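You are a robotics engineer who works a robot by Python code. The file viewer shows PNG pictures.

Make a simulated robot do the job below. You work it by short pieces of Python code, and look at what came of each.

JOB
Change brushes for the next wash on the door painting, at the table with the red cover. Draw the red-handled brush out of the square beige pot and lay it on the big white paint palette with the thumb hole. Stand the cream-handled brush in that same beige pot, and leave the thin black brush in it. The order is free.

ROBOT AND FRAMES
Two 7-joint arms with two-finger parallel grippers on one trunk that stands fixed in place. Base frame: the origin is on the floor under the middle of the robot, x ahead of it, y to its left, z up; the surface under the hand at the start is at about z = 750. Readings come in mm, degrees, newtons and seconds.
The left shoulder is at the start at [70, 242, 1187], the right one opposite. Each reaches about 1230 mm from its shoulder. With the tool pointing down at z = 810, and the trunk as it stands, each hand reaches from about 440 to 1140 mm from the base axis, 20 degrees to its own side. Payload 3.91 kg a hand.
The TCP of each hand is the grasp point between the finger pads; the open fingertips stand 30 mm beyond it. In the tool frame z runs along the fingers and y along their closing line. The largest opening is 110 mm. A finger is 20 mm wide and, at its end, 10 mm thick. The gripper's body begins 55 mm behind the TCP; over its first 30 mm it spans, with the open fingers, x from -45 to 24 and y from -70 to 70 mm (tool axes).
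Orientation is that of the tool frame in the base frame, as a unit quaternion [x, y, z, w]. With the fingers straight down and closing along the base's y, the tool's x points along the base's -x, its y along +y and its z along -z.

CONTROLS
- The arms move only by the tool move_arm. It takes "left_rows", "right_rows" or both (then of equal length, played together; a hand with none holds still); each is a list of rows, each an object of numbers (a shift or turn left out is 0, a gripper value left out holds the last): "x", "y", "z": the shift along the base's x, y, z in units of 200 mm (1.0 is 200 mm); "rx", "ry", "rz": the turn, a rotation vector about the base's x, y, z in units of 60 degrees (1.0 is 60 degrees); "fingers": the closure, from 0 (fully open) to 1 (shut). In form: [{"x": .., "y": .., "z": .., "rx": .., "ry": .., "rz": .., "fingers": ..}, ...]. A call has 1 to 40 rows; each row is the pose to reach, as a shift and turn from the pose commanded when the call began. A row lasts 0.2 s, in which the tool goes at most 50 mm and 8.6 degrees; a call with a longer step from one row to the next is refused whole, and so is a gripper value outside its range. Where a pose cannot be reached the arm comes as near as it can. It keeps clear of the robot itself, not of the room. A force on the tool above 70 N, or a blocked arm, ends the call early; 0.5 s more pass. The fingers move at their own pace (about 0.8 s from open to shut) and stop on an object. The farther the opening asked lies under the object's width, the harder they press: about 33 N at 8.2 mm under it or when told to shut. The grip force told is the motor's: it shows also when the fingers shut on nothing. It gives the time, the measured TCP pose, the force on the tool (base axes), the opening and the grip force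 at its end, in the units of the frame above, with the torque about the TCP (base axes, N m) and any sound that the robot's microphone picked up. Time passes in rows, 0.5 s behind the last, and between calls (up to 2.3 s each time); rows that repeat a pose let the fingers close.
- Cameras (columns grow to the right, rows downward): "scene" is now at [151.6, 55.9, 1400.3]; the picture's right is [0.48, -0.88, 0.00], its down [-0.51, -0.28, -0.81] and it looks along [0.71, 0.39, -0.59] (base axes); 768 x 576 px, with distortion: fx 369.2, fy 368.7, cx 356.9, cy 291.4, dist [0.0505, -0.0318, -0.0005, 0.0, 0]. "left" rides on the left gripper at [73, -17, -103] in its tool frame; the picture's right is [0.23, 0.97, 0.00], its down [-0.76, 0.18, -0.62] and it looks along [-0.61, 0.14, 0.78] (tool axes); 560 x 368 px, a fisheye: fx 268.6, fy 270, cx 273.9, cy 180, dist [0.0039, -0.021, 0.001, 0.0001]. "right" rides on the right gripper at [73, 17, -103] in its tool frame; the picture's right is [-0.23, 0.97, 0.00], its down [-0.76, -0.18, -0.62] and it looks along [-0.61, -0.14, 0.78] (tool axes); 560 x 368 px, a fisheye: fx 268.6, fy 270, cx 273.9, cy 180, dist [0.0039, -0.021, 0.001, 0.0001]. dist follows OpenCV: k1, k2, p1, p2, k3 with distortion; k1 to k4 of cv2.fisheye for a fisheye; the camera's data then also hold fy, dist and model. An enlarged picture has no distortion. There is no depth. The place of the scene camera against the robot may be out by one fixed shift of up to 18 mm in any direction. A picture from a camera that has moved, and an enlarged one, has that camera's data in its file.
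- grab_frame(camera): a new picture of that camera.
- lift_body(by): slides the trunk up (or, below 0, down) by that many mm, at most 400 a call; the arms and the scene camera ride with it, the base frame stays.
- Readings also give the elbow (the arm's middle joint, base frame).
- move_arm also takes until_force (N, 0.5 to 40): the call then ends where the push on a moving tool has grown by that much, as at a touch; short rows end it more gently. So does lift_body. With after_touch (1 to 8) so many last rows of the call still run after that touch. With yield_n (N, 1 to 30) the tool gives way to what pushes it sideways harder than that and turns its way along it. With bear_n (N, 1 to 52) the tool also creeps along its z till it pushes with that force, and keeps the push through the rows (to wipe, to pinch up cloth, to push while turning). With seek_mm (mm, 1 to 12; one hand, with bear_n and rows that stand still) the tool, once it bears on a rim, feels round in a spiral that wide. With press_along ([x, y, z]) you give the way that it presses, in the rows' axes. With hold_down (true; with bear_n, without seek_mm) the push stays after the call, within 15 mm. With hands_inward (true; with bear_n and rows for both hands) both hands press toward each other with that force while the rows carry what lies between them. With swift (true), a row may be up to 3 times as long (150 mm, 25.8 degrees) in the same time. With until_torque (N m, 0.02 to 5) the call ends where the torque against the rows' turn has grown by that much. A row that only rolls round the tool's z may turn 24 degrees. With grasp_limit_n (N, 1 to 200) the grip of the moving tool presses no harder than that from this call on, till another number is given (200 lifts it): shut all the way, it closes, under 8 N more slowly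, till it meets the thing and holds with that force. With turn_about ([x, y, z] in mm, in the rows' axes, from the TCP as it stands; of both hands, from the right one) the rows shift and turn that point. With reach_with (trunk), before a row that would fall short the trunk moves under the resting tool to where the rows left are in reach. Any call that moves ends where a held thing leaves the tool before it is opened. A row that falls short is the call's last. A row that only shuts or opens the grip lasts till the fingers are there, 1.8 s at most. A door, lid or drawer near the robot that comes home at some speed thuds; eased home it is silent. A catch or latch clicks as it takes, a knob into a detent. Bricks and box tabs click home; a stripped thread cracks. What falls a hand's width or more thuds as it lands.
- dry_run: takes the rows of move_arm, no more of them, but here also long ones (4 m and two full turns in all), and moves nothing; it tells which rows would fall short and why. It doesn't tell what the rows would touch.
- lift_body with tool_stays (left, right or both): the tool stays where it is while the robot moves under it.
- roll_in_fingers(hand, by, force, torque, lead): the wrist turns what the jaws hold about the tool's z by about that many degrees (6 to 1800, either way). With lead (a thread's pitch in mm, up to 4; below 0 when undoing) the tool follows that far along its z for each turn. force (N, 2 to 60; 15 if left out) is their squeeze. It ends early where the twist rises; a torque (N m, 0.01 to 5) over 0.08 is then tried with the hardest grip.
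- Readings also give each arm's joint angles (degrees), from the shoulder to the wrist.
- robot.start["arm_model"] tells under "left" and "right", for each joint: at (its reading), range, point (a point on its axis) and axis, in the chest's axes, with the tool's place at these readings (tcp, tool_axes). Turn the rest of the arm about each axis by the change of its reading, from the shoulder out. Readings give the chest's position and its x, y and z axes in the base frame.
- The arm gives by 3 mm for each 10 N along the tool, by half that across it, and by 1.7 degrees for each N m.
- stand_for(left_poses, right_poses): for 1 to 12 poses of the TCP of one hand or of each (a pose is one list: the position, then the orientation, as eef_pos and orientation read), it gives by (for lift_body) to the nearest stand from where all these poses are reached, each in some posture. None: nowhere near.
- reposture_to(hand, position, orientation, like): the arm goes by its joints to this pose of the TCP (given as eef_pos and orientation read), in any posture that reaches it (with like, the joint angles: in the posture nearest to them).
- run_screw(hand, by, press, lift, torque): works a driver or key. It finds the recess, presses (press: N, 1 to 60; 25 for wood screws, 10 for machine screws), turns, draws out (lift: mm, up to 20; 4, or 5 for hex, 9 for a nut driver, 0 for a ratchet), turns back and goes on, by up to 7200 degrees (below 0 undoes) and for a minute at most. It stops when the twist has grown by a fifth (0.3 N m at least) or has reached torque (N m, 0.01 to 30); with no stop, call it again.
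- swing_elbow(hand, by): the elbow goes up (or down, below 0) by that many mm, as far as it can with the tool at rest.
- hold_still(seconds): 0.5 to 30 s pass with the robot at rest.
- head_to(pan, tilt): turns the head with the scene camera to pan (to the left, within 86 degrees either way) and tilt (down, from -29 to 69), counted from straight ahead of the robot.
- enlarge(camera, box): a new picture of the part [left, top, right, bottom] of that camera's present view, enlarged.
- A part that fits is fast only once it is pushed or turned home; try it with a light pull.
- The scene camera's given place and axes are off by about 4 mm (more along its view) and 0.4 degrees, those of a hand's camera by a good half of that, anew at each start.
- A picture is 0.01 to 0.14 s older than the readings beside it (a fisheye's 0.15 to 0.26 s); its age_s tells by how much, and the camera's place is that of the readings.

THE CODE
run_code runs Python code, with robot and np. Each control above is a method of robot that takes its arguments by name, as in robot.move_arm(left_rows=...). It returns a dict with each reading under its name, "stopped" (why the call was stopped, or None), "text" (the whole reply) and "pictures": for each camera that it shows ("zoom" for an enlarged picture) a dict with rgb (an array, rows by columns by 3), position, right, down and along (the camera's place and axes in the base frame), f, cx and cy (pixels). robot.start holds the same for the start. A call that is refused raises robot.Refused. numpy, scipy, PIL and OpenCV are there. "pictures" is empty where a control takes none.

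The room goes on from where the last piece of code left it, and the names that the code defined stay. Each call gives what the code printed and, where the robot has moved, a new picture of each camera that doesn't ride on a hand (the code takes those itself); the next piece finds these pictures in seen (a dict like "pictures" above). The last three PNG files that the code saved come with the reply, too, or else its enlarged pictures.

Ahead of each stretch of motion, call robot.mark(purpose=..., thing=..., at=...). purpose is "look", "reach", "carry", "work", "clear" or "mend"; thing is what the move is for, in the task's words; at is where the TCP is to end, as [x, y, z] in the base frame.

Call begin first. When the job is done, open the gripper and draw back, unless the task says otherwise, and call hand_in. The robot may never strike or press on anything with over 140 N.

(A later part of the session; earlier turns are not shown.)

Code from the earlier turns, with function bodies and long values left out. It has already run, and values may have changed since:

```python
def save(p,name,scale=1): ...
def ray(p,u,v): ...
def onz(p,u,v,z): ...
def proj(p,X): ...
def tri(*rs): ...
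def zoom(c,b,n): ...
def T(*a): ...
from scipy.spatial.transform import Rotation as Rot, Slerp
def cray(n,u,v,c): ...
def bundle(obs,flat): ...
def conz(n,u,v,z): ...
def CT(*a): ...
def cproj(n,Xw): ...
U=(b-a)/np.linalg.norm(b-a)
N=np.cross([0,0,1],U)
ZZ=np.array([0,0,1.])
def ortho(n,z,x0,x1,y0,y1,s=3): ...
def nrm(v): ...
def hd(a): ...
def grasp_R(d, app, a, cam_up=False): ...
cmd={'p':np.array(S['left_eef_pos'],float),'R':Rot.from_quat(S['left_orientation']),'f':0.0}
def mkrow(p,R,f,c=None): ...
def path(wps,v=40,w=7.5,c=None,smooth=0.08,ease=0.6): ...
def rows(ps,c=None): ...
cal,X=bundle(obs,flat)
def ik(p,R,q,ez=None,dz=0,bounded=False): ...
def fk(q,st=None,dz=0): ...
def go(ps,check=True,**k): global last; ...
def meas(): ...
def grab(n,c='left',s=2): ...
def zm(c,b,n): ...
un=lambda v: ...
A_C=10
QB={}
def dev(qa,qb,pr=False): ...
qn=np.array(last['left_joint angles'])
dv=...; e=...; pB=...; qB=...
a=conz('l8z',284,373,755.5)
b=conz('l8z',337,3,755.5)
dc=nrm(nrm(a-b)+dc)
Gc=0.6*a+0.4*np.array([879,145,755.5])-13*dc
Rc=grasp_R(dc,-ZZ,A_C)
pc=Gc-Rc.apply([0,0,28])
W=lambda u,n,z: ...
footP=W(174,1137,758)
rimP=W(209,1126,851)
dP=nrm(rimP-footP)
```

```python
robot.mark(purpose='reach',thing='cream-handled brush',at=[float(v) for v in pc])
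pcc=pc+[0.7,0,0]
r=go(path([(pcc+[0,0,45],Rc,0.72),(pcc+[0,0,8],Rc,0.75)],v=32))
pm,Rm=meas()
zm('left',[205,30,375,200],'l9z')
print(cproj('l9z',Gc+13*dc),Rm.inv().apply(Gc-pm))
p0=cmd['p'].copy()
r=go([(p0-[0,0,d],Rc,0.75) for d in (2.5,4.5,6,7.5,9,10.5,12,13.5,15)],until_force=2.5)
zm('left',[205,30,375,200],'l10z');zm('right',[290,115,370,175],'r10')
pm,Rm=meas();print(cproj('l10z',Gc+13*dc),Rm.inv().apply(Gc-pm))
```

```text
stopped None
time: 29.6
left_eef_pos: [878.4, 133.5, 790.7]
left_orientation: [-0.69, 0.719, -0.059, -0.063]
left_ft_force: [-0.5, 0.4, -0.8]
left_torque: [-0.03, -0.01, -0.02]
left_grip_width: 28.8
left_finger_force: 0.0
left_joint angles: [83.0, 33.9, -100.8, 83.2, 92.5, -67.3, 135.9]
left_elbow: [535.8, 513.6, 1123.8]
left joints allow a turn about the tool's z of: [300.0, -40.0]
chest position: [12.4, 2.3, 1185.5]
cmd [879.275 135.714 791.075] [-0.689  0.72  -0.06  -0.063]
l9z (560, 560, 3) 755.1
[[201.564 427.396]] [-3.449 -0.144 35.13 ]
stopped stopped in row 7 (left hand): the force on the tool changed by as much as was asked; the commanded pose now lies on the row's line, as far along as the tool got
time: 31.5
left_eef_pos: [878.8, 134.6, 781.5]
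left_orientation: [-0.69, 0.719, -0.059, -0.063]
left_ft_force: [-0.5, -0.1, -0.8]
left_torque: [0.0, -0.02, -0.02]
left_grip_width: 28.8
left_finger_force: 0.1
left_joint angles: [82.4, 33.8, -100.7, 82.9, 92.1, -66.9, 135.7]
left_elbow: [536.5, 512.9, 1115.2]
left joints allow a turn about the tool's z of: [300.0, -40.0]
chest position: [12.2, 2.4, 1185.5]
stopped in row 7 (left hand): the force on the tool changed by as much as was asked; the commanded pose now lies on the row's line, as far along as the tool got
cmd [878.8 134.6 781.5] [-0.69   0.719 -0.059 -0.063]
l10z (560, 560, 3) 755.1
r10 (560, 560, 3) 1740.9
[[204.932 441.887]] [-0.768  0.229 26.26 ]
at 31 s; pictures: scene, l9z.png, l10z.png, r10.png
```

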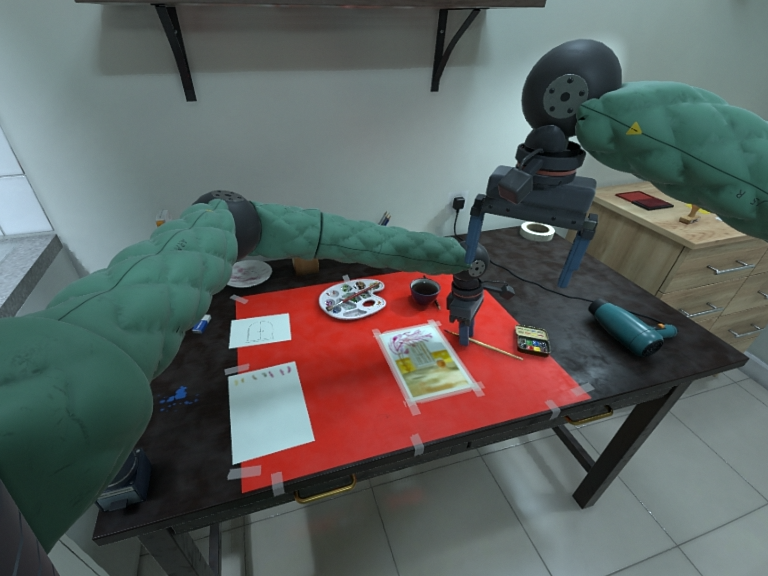

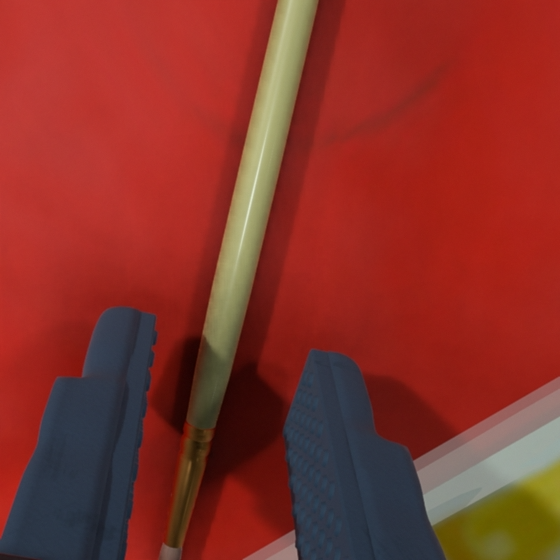

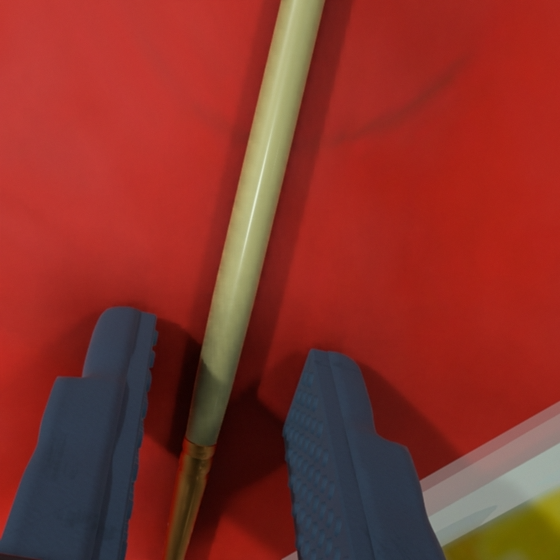

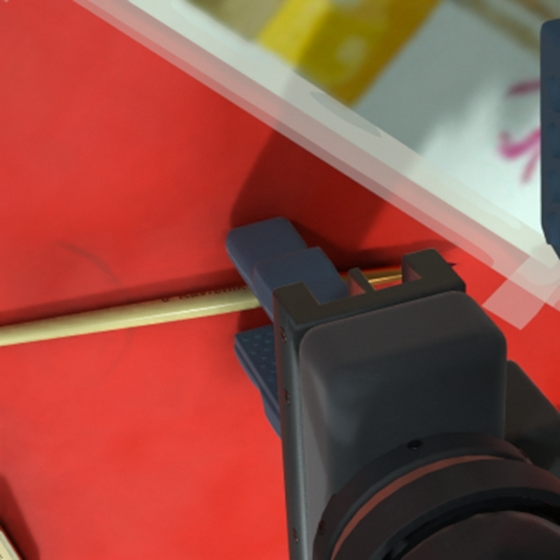

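```python
r=go([(cmd['p'],cmd['R'],1.0)],check=False)
zm('left',[205,30,375,200],'l11z');zm('right',[260,115,370,195],'r11')
pm,Rm=meas()
cend=conz('r11',45,287,754);print(cend,Rm.inv().apply(cend-pm))
```

```text
stopped None
time: 32.2
left_eef_pos: [879.2, 136.6, 783.0]
left_orientation: [-0.69, 0.719, -0.06, -0.066]
left_ft_force: [-0.1, -0.1, 1.1]
left_mean force: [-0.05, 0.37, 0.19]
left_torque: [0.0, -0.01, -0.01]
left_grip_width: 5.5
left_finger_force: 33.1
left_joint angles: [82.4, 33.8, -100.7, 82.8, 92.3, -66.9, 135.6]
left_elbow: [536.5, 512.9, 1115.2]
left joints allow a turn about the tool's z of: [300.0, -40.0]
chest position: [11.9, 2.3, 1185.6]
cmd [878.8 134.6 781.5] [-0.69   0.719 -0.059 -0.063]
l11z (560, 560, 3) 755.1
r11 (560, 560, 3) 1289.2
[873.214  -0.098 754.   ] [129.507   0.158  52.832]
at 32 s; pictures: scene, l11z.png, r11.png
```

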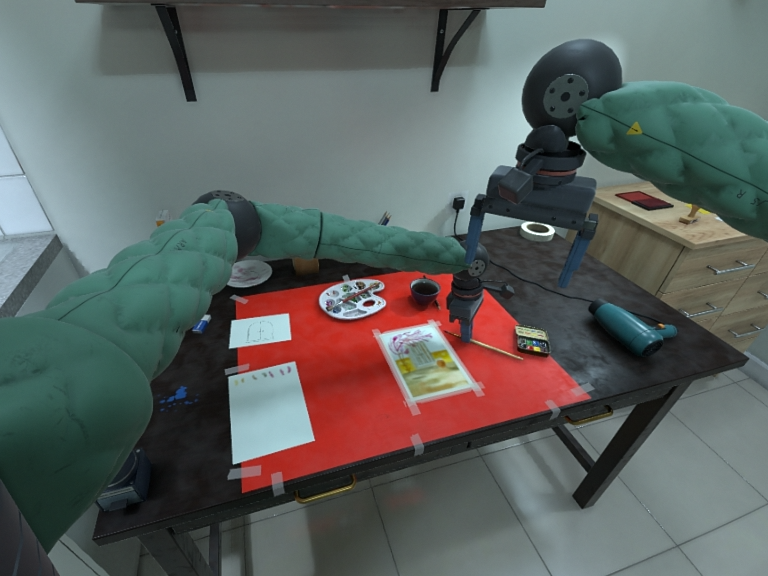

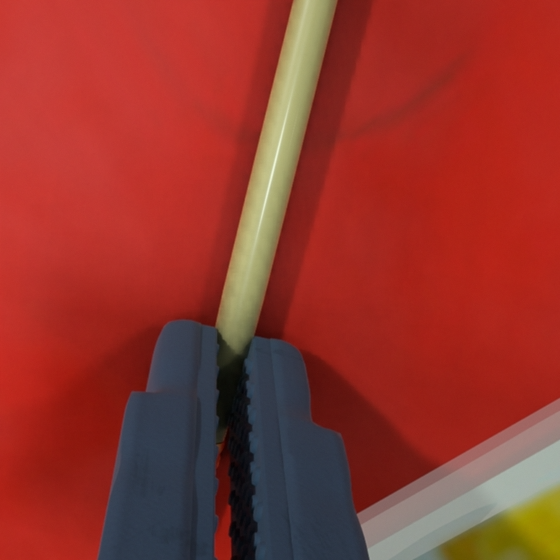

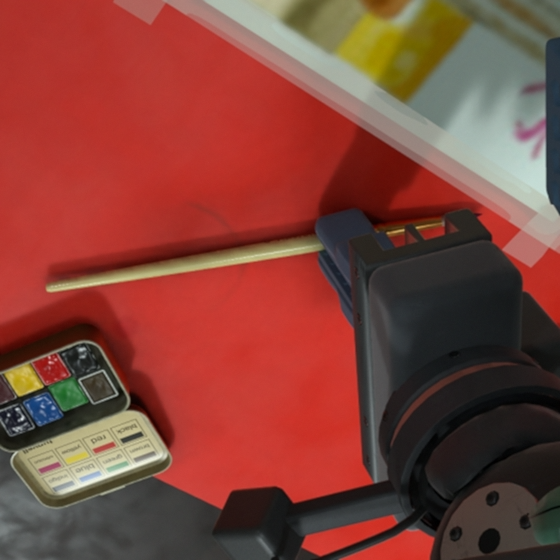

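```python
cfoot_t=np.array([130.5,0,51.5]);cg_t=np.array([0,0,27.5]);cd_t=nrm(cg_t-cfoot_t);ctip_t=cg_t+62*cd_t
RP=grasp_R(dP,hd(12),10.4);pP=footP-RP.apply(cfoot_t)
pO=pP+[0,0,120]
sl=Slerp([0,1],Rot.concatenate([cmd['R'],RP]))
ps=path([(cmd['p']+[0,5,55],cmd['R'],1),(np.array([875,330,975.]),sl(0.42),1),(pO+[-18,-45,12],sl(0.95),1),(pO,RP,1)],v=34,w=7.5,smooth=0.07)
np.set_printoptions(precision=0)
for p,R,f in ps:print(un(p),'foot',un(p+R.apply(cfoot_t)),'tip',un(p+R.apply(ctip_t)),'cam',un(p+R.apply([73,-17,-103])))
np.set_printoptions(precision=3)
print(robot.dry_run(left_rows=rows(ps+[(pP,RP,1)]))['text'])
```

```text
[515. 725. 798.] foot [610. 625. 770.] tip [476. 766. 772.] cam [565. 697. 912.]
[512. 728. 827.] foot [605. 628. 797.] tip [473. 770. 801.] cam [562. 699. 940.]
[498. 741. 851.] foot [586. 638. 814.] tip [461. 787. 828.] cam [548. 703. 962.]
[478. 759. 871.] foot [557. 654. 822.] tip [444. 810. 854.] cam [528. 707. 976.]
[459. 778. 891.] foot [527. 672. 829.] tip [428. 832. 879.] cam [507. 713. 989.]
[439. 796. 910.] foot [497. 692. 837.] tip [412. 853. 905.] cam [ 484.  719. 1000.]
[419. 815. 930.] foot [467. 713. 846.] tip [397. 874. 930.] cam [ 460.  726. 1011.]
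[399. 833. 949.] foot [437. 736. 855.] tip [382. 894. 956.] cam [ 435.  734. 1021.]
[380. 852. 968.] foot [407. 762. 864.] tip [368. 913. 981.] cam [ 409.  744. 1029.]
[362. 873. 979.] foot [379. 792. 866.] tip [355. 933. 997.] cam [ 384.  758. 1028.]
[345. 896. 984.] foot [353. 825. 864.] tip [ 344.  954. 1008.] cam [ 359.  775. 1022.]
[328. 919. 989.] foot [327. 859. 862.] tip [ 332.  975. 1019.] cam [ 333.  794. 1015.]
[311. 942. 995.] foot [302. 895. 863.] tip [ 320.  994. 1029.] cam [ 306.  815. 1008.]
[ 294.  965. 1000.] foot [278. 931. 865.] tip [ 309. 1012. 1039.] cam [ 280.  838. 1002.]
[ 277.  988. 1005.] foot [255. 969. 868.] tip [ 297. 1030. 1048.] cam [252. 863. 996.]
[ 260. 1011. 1010.] foot [ 233. 1007.  873.] tip [ 284. 1047. 1056.] cam [225. 890. 990.]
[ 244. 1034. 1016.] foot [ 212. 1045.  879.] tip [ 271. 1063. 1064.] cam [198. 919. 985.]
[ 228. 1058. 1018.] foot [ 194. 1084.  884.] tip [ 259. 1081. 1068.] cam [173. 950. 979.]
[ 215. 1084. 1012.] foot [ 181. 1118.  881.] tip [ 248. 1103. 1063.] cam [155. 980. 969.]
[ 209. 1099. 1008.] foot [ 174. 1137.  878.] tip [ 242. 1116. 1059.] cam [146. 997. 963.]
every row is in reach
at 32 s; pictures: scene
```

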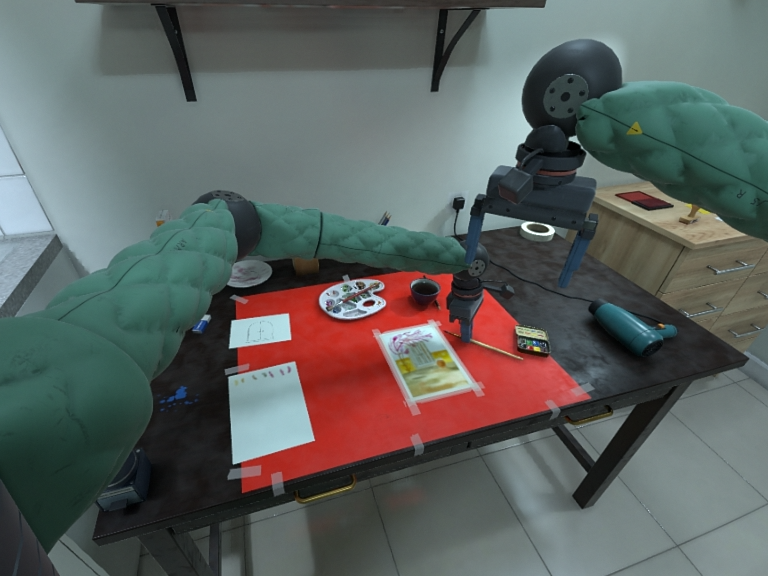

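```python
robot.mark(purpose='carry',thing='cream-handled brush',at=[float(v) for v in pP])
r=go(ps)
pm,Rm=meas()
zm('scene',[265,150,365,280],'s12');zm('right',[485,125,555,215],'r12');zm('left',[170,0,430,40],'l12')
for n in ('s12','r12','l12'):print(n,cproj(n,[pm+Rm.apply(q) for q in (cfoot_t,cg_t,ctip_t)]))
```

```text
stopped None
time: 37.3
left_eef_pos: [932.7, 617.0, 1008.3]
left_orientation: [0.028, 0.793, 0.205, 0.573]
left_ft_force: [0.3, 0.1, -0.3]
left_torque: [-0.01, 0.0, 0.0]
left_grip_width: 5.3
left_finger_force: 32.8
left_joint angles: [105.5, 67.1, -123.2, 95.2, 4.9, -41.5, 81.0]
left_elbow: [304.8, 728.4, 1228.5]
left joints allow a turn about the tool's z of: [270.0, -270.0]
chest position: [11.7, 4.7, 1185.0]
cmd [ 932.8    616.6   1008.417] [0.027 0.791 0.206 0.575]
s12 (576, 768, 3) 1645.6
r12 (560, 560, 3) 637.3
l12 (560, 560, 3) 428.4
s12 [[316.925 377.754]
 [378.336 200.679]
 [410.166 108.901]]
r12 [[319.539 251.288]
 [461.552 416.929]
 [551.307 521.618]]
l12 [[349.032 -59.949]
 [206.882 535.915]
 [173.793 674.613]]
at 37 s; pictures: scene, s12.png, r12.png, l12.png
```

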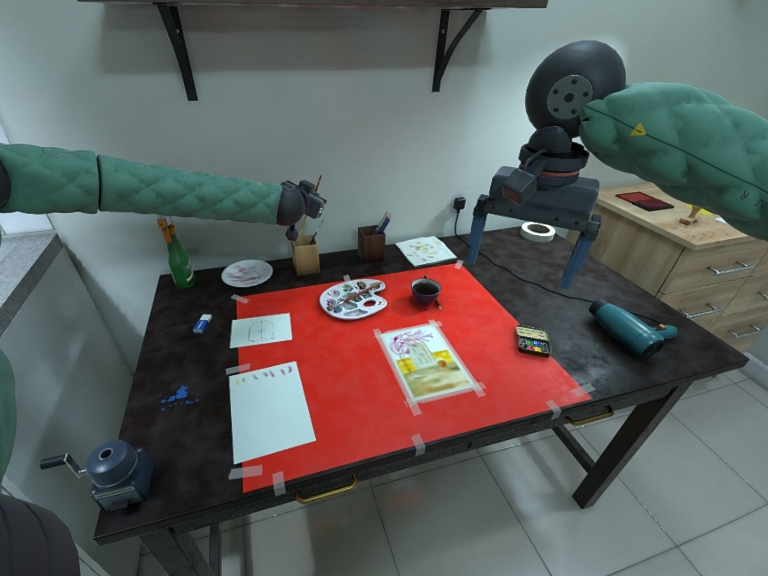

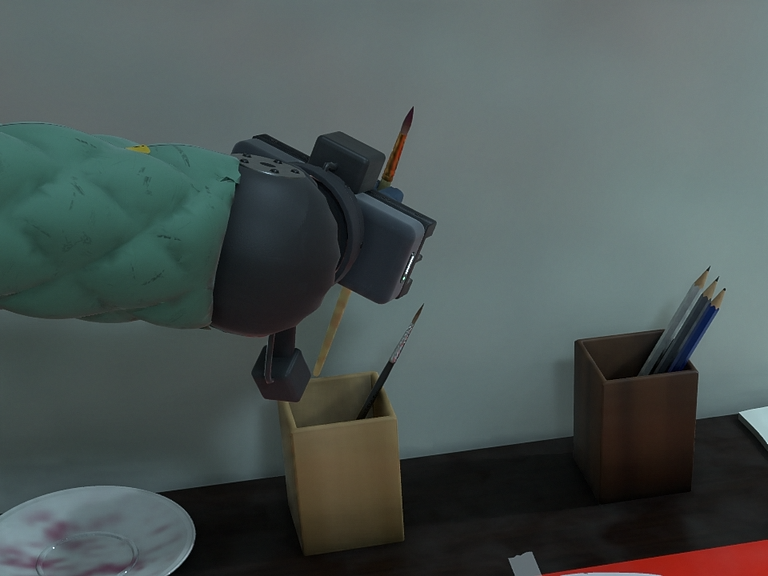

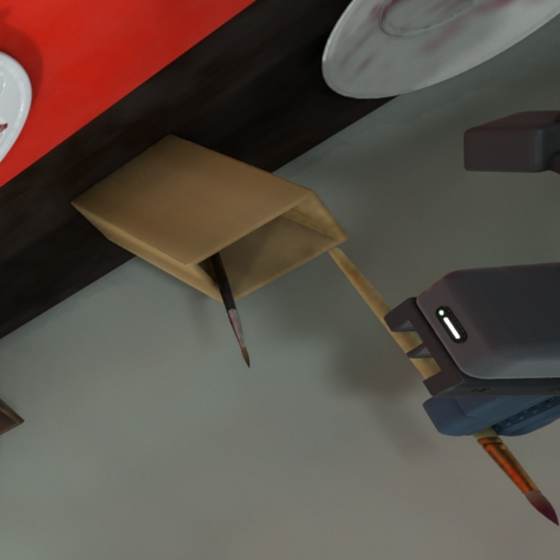

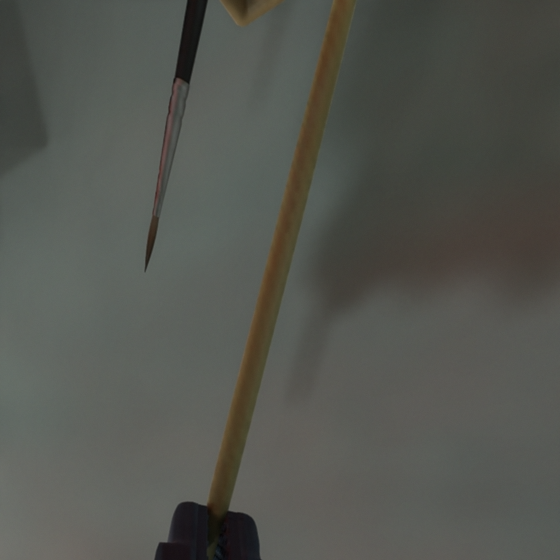

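```python
def U_(*a):
    x,e=CT(*a);return un(x).round(1),e
print('foot',U_(('s12',315.5,376),('r12',333,249)))
print('tip',U_(('s12',413,106),('r12',559,526)),un(pm+Rm.apply(ctip_t)))
print('FL',U_(('s12',292,430),('r12',311,193)),'FR',U_(('s12',396,416),('r12',187,265)),'BR',U_(('s12',376,371),('r12',224,303),('l12',243,27)))
print('bFL',U_(('s12',304,556),('r12',170,135)),'bFR',U_(('s12',404,541),('r12',71,203)))
print('blk tip',U_(('s12',423,303),('r12',249,368),('l12',145,272)))
print('blk fb',U_(('s12',392,361),('r12',231,309),('l12',182,81)))
# the foot from the scene ray and the plane of the brush in the hand camera
o,d1=cray('l12',345,2,cal);_,d2=cray('l12',220,500,cal);nn=np.cross(d1,d2)
for a in (('s12',315.5,376),('r12',333,249)):
    o2,d=cray(*a,cal);print(un(o2+d*((o-o2)@nn)/(d@nn)))
for k in ('tFL','tFR','tBR','bFL','bFR'):print(k,cproj('r12',X[k]),cproj('s12',X[k]),cproj('l12',X[k]))
```

```text
foot (array([ 171.4, 1126.9,  885.2]), [0.8, 0.8])
tip (array([ 242.8, 1109.8, 1062.8]), [0.3, 0.3]) [ 241.989 1115.883 1058.793]
FL (array([ 151.1, 1111.7,  855.2]), [0.1, 0.1]) FR (array([ 220.3, 1109.6,  856.7]), [0.1, 0.1]) BR (array([ 218.1, 1186. ,  851.5]), [2.0, 0.9, 1.2])
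bFL (array([ 149.6, 1110.7,  757.5]), [1.0, 1.0]) bFR (array([ 220.1, 1111.9,  757.4]), [1.1, 1.1])
blk tip (array([ 249.4, 1155.1,  914. ]), [1.1, 1.3, 1.1])
blk fb (array([ 224.7, 1152.4,  875. ]), [2.0, 1.0, 1.3])
[ 173.457 1146.7    874.171]
[ 170.448 1130.835  883.953]
tFL [[308.307 193.41 ]] [[290.728 431.119]] [[ 501.273 -650.721]]
tFR [[184.554 265.647]] [[395.579 417.325]] [[  75.59 -175.74]]
tBR [[221.464 305.653]] [[376.136 371.37 ]] [[233.591  35.125]]
bFL [[166.28  135.648]] [[302.855 555.564]] [[ 1023.22  -8375.708]]
bFR [[ 67.412 203.259]] [[402.961 540.572]] [[ -148.306 -1636.616]]
at 37 s; pictures: none, as the robot has not moved
```

```python
p1=cmd['p']+2.5*N+1.5*U-112*ZZ
r=go(path([(cmd['p']+2.5*N+2.5*U-25*ZZ,RP,1),(p1,RP,1)],v=22))
if r['stopped'] is None and np.linalg.norm(r['left_ft_force'])<2.5:
    p0=cmd['p'].copy()
    r=go([(p0-[0,0,d],RP,1) for d in (2.5,5,7,9,10.5,12,13.5,15)],until_force=1.8)
pm,Rm=meas();print('foot',un(pm+Rm.apply(cfoot_t)))
zm('scene',[270,195,350,290],'s13');zm('right',[485,125,555,215],'r13');grab('L13')
```

```text
stopped None
time: 39.2
left_eef_pos: [935.5, 616.8, 896.7]
left_orientation: [0.028, 0.793, 0.205, 0.573]
left_ft_force: [0.3, 0.5, -0.4]
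left_torque: [0.0, -0.02, -0.03]
left_grip_width: 5.3
left_finger_force: 32.5
left_joint angles: [95.0, 63.9, -122.4, 90.4, -7.3, -42.0, 94.2]
left_elbow: [336.8, 714.1, 1185.4]
left joints allow a turn about the tool's z of: [280.0, -280.0]
chest position: [12.0, 4.6, 1185.4]
cmd [935.638 617.268 896.417] [0.027 0.791 0.206 0.575]
stopped stopped in row 8 (left hand): the force on the tool changed by as much as was asked; the commanded pose now lies on the row's line, as far along as the tool got
time: 41.4
left_eef_pos: [935.5, 619.1, 883.5]
left_orientation: [0.029, 0.793, 0.205, 0.573]
left_ft_force: [-1.1, -0.6, 1.9]
left_torque: [0.0, 0.0, 0.01]
left_grip_width: 5.3
left_finger_force: 33.5
left_joint angles: [93.4, 63.5, -121.8, 89.7, -8.6, -42.1, 95.3]
left_elbow: [341.2, 709.5, 1183.1]
left joints allow a turn about the tool's z of: [280.0, -290.0]
chest position: [11.6, 4.3, 1185.4]
stopped in row 8 (left hand): the force on the tool changed by as much as was asked; the commanded pose now lies on the row's line, as far along as the tool got
cmd [935.5 619.1 883.5] [0.029 0.793 0.205 0.573]
foot [ 173.584 1140.297  753.106]
s13 (576, 768, 3) 2243.4
r13 (560, 560, 3) 637.3
at 41 s; pictures: scene, s13.png, r13.png, L13.png
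```

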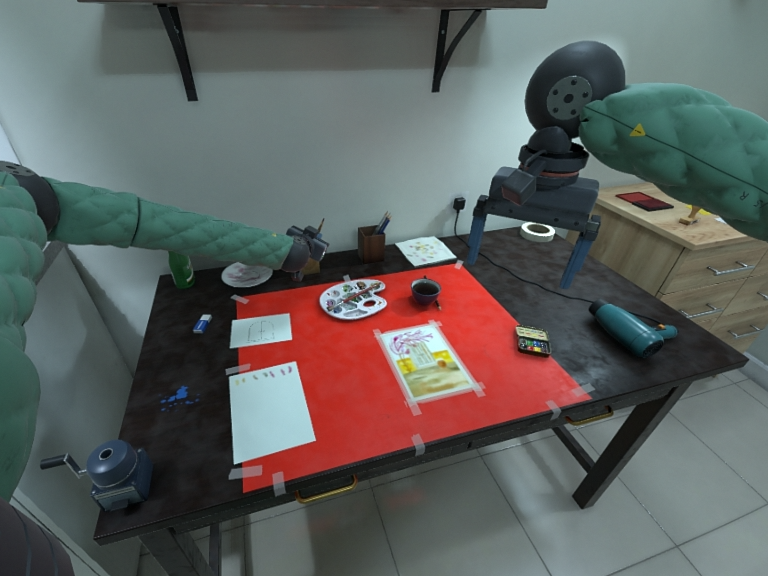

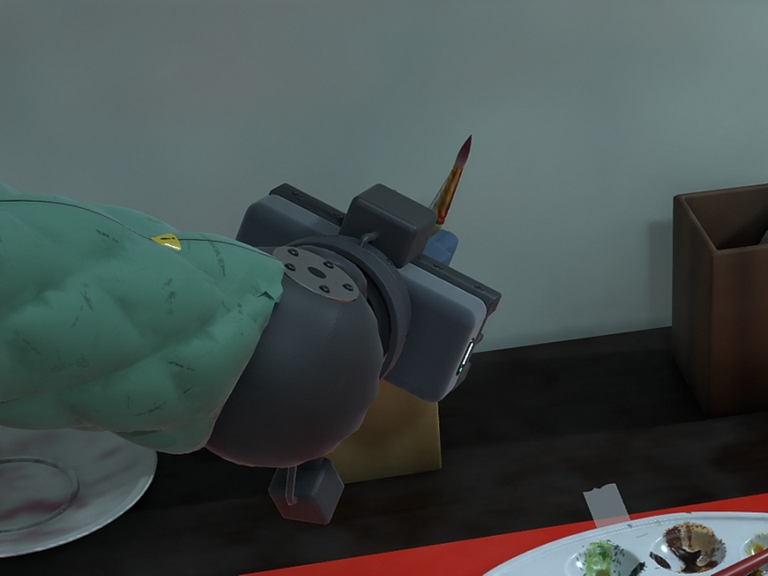

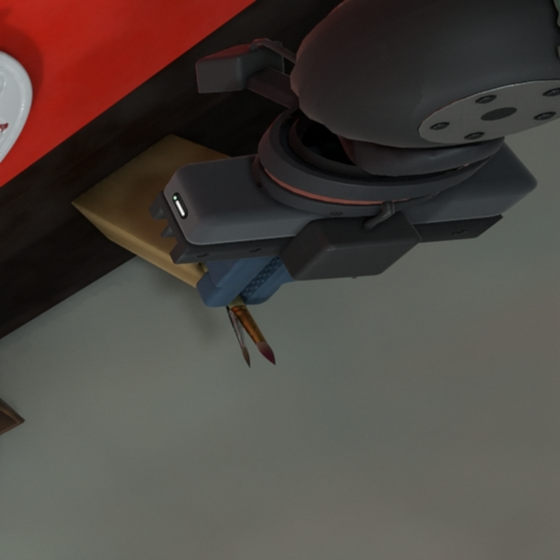

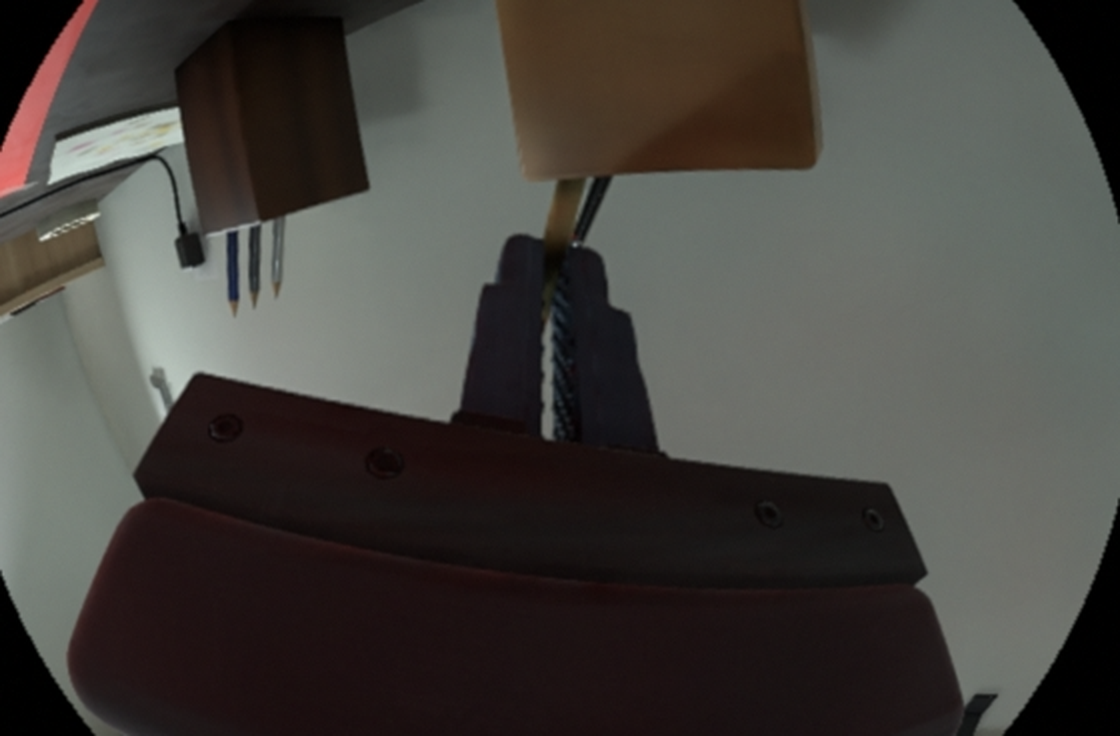

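```python
cmd['f']=1.0
p0,R0=cmd['p'].copy(),cmd['R'];zt=R0.apply([0,0,1])
pE=p0-150*zt+[-20,10,90]
ps=[(p0,R0,0.76),(p0-2*zt,R0,0.76)]+path([(p0-45*zt+[0,0,3],R0,0.72),(pE,R0,0.0)],v=34,c=dict(p=p0-2*zt,R=R0,f=0.76),smooth=0.12)
robot.mark(purpose='clear',thing='cream-handled brush',at=[float(v) for v in pE])
r=go(ps)
zm('scene',[270,195,410,335],'s14');zm('right',[485,125,555,215],'r14');zm('right',[420,82,492,172],'r14p')
```

```text
stopped None
time: 44.1
left_eef_pos: [778.4, 584.0, 1012.1]
left_orientation: [0.027, 0.791, 0.207, 0.575]
left_ft_force: [1.3, 0.1, 0.1]
left_torque: [-0.02, -0.03, 0.0]
left_grip_width: 109.8
left_finger_force: 0.1
left_joint angles: [106.0, 81.8, -121.1, 117.1, 1.7, -51.4, 75.7]
left_elbow: [180.9, 773.4, 1193.9]
left joints allow a turn about the tool's z of: [250.0, -100.0]
chest position: [9.5, 4.6, 1185.4]
cmd [ 777.406  585.318 1012.399] [0.029 0.793 0.205 0.573]
s14 (576, 768, 3) 1521.6
r14 (560, 560, 3) 637.3
r14p (560, 560, 3) 1035.0
at 44 s; pictures: scene, s14.png, r14.png, r14p.png
```

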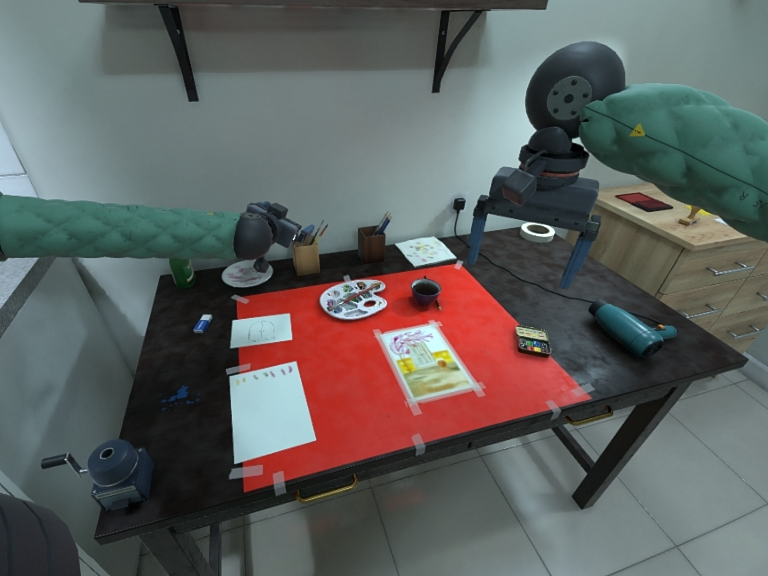

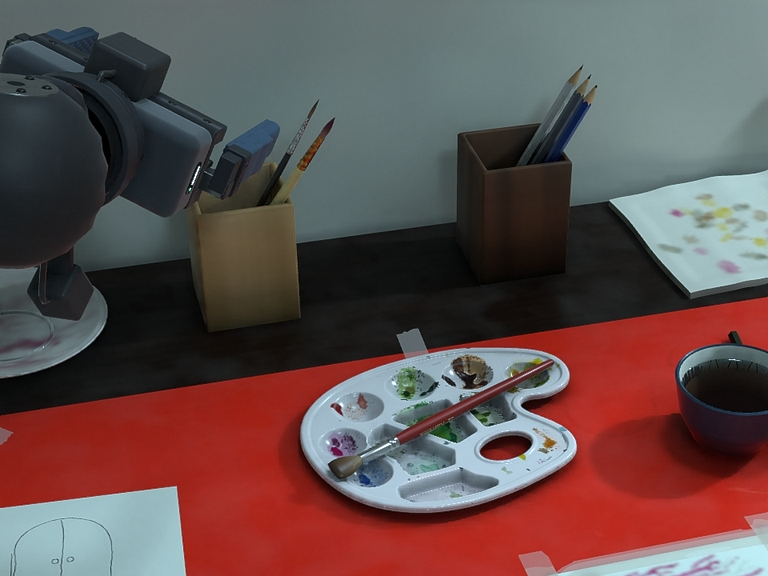

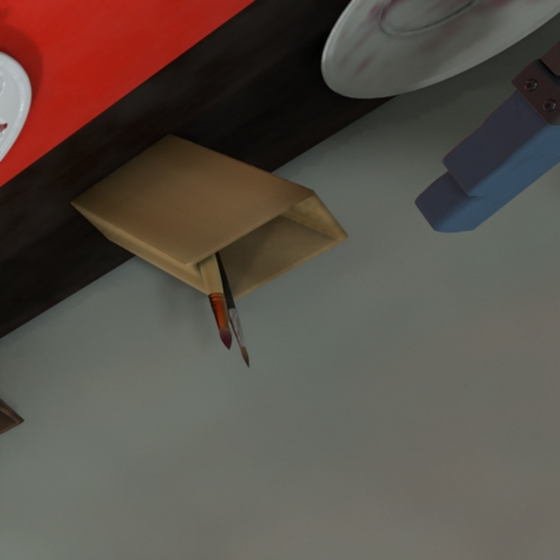

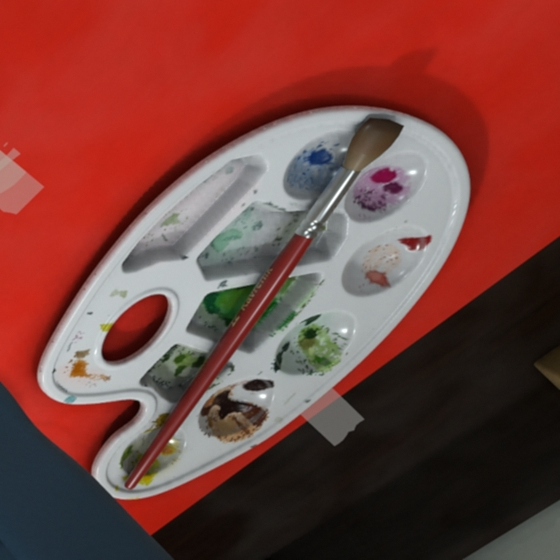

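```python
t,e=CT(('s14',335,116),('r14',229,350));print(un(t),e,'lean',np.degrees(np.arccos((t[2]-759)/194)))
zm('scene',[295,205,345,260],'s15');zm('right',[485,125,555,215],'r15');zm('left',[170,0,430,40],'l15')
print(cproj('l15',t))
```

```text
[ 252.341 1102.072  924.961] [0.2, 0.2] lean 31.188352505285128
s15 (576, 768, 3) 3875.2
r15 (560, 560, 3) 637.3
l15 (560, 560, 3) 428.4
[[109.992 350.135]]
at 44 s; pictures: s15.png, r15.png, l15.png
```

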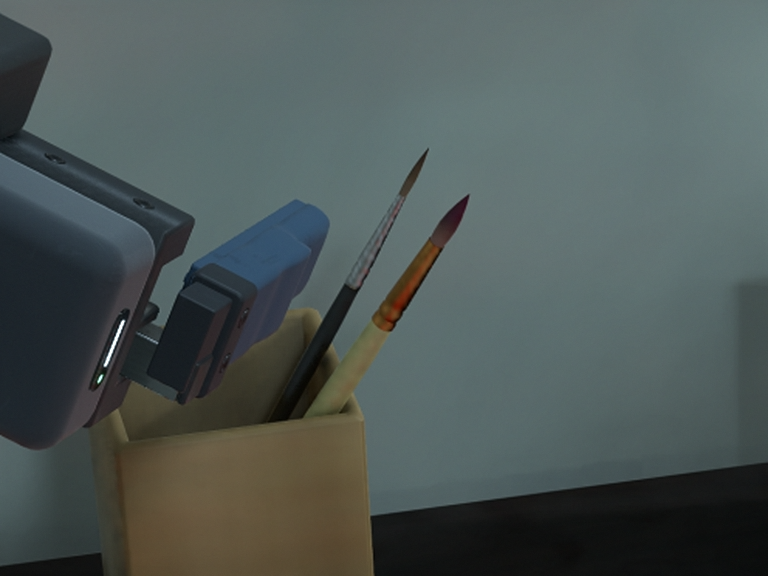

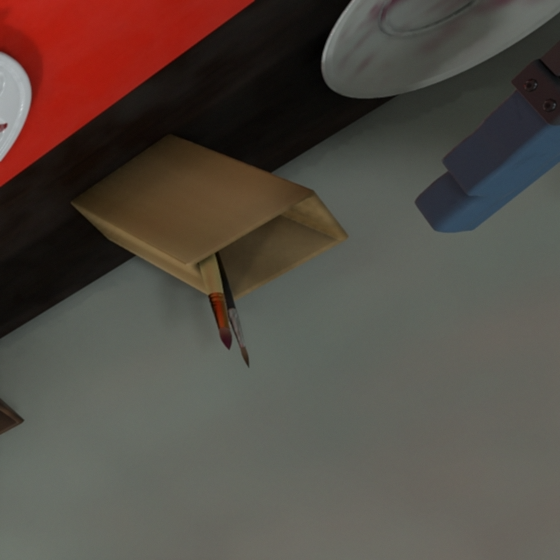

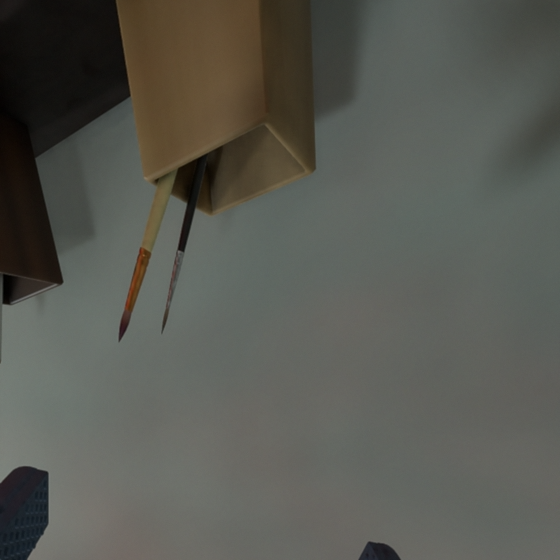

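Request:
hand_in()

```text
Handed in.
```

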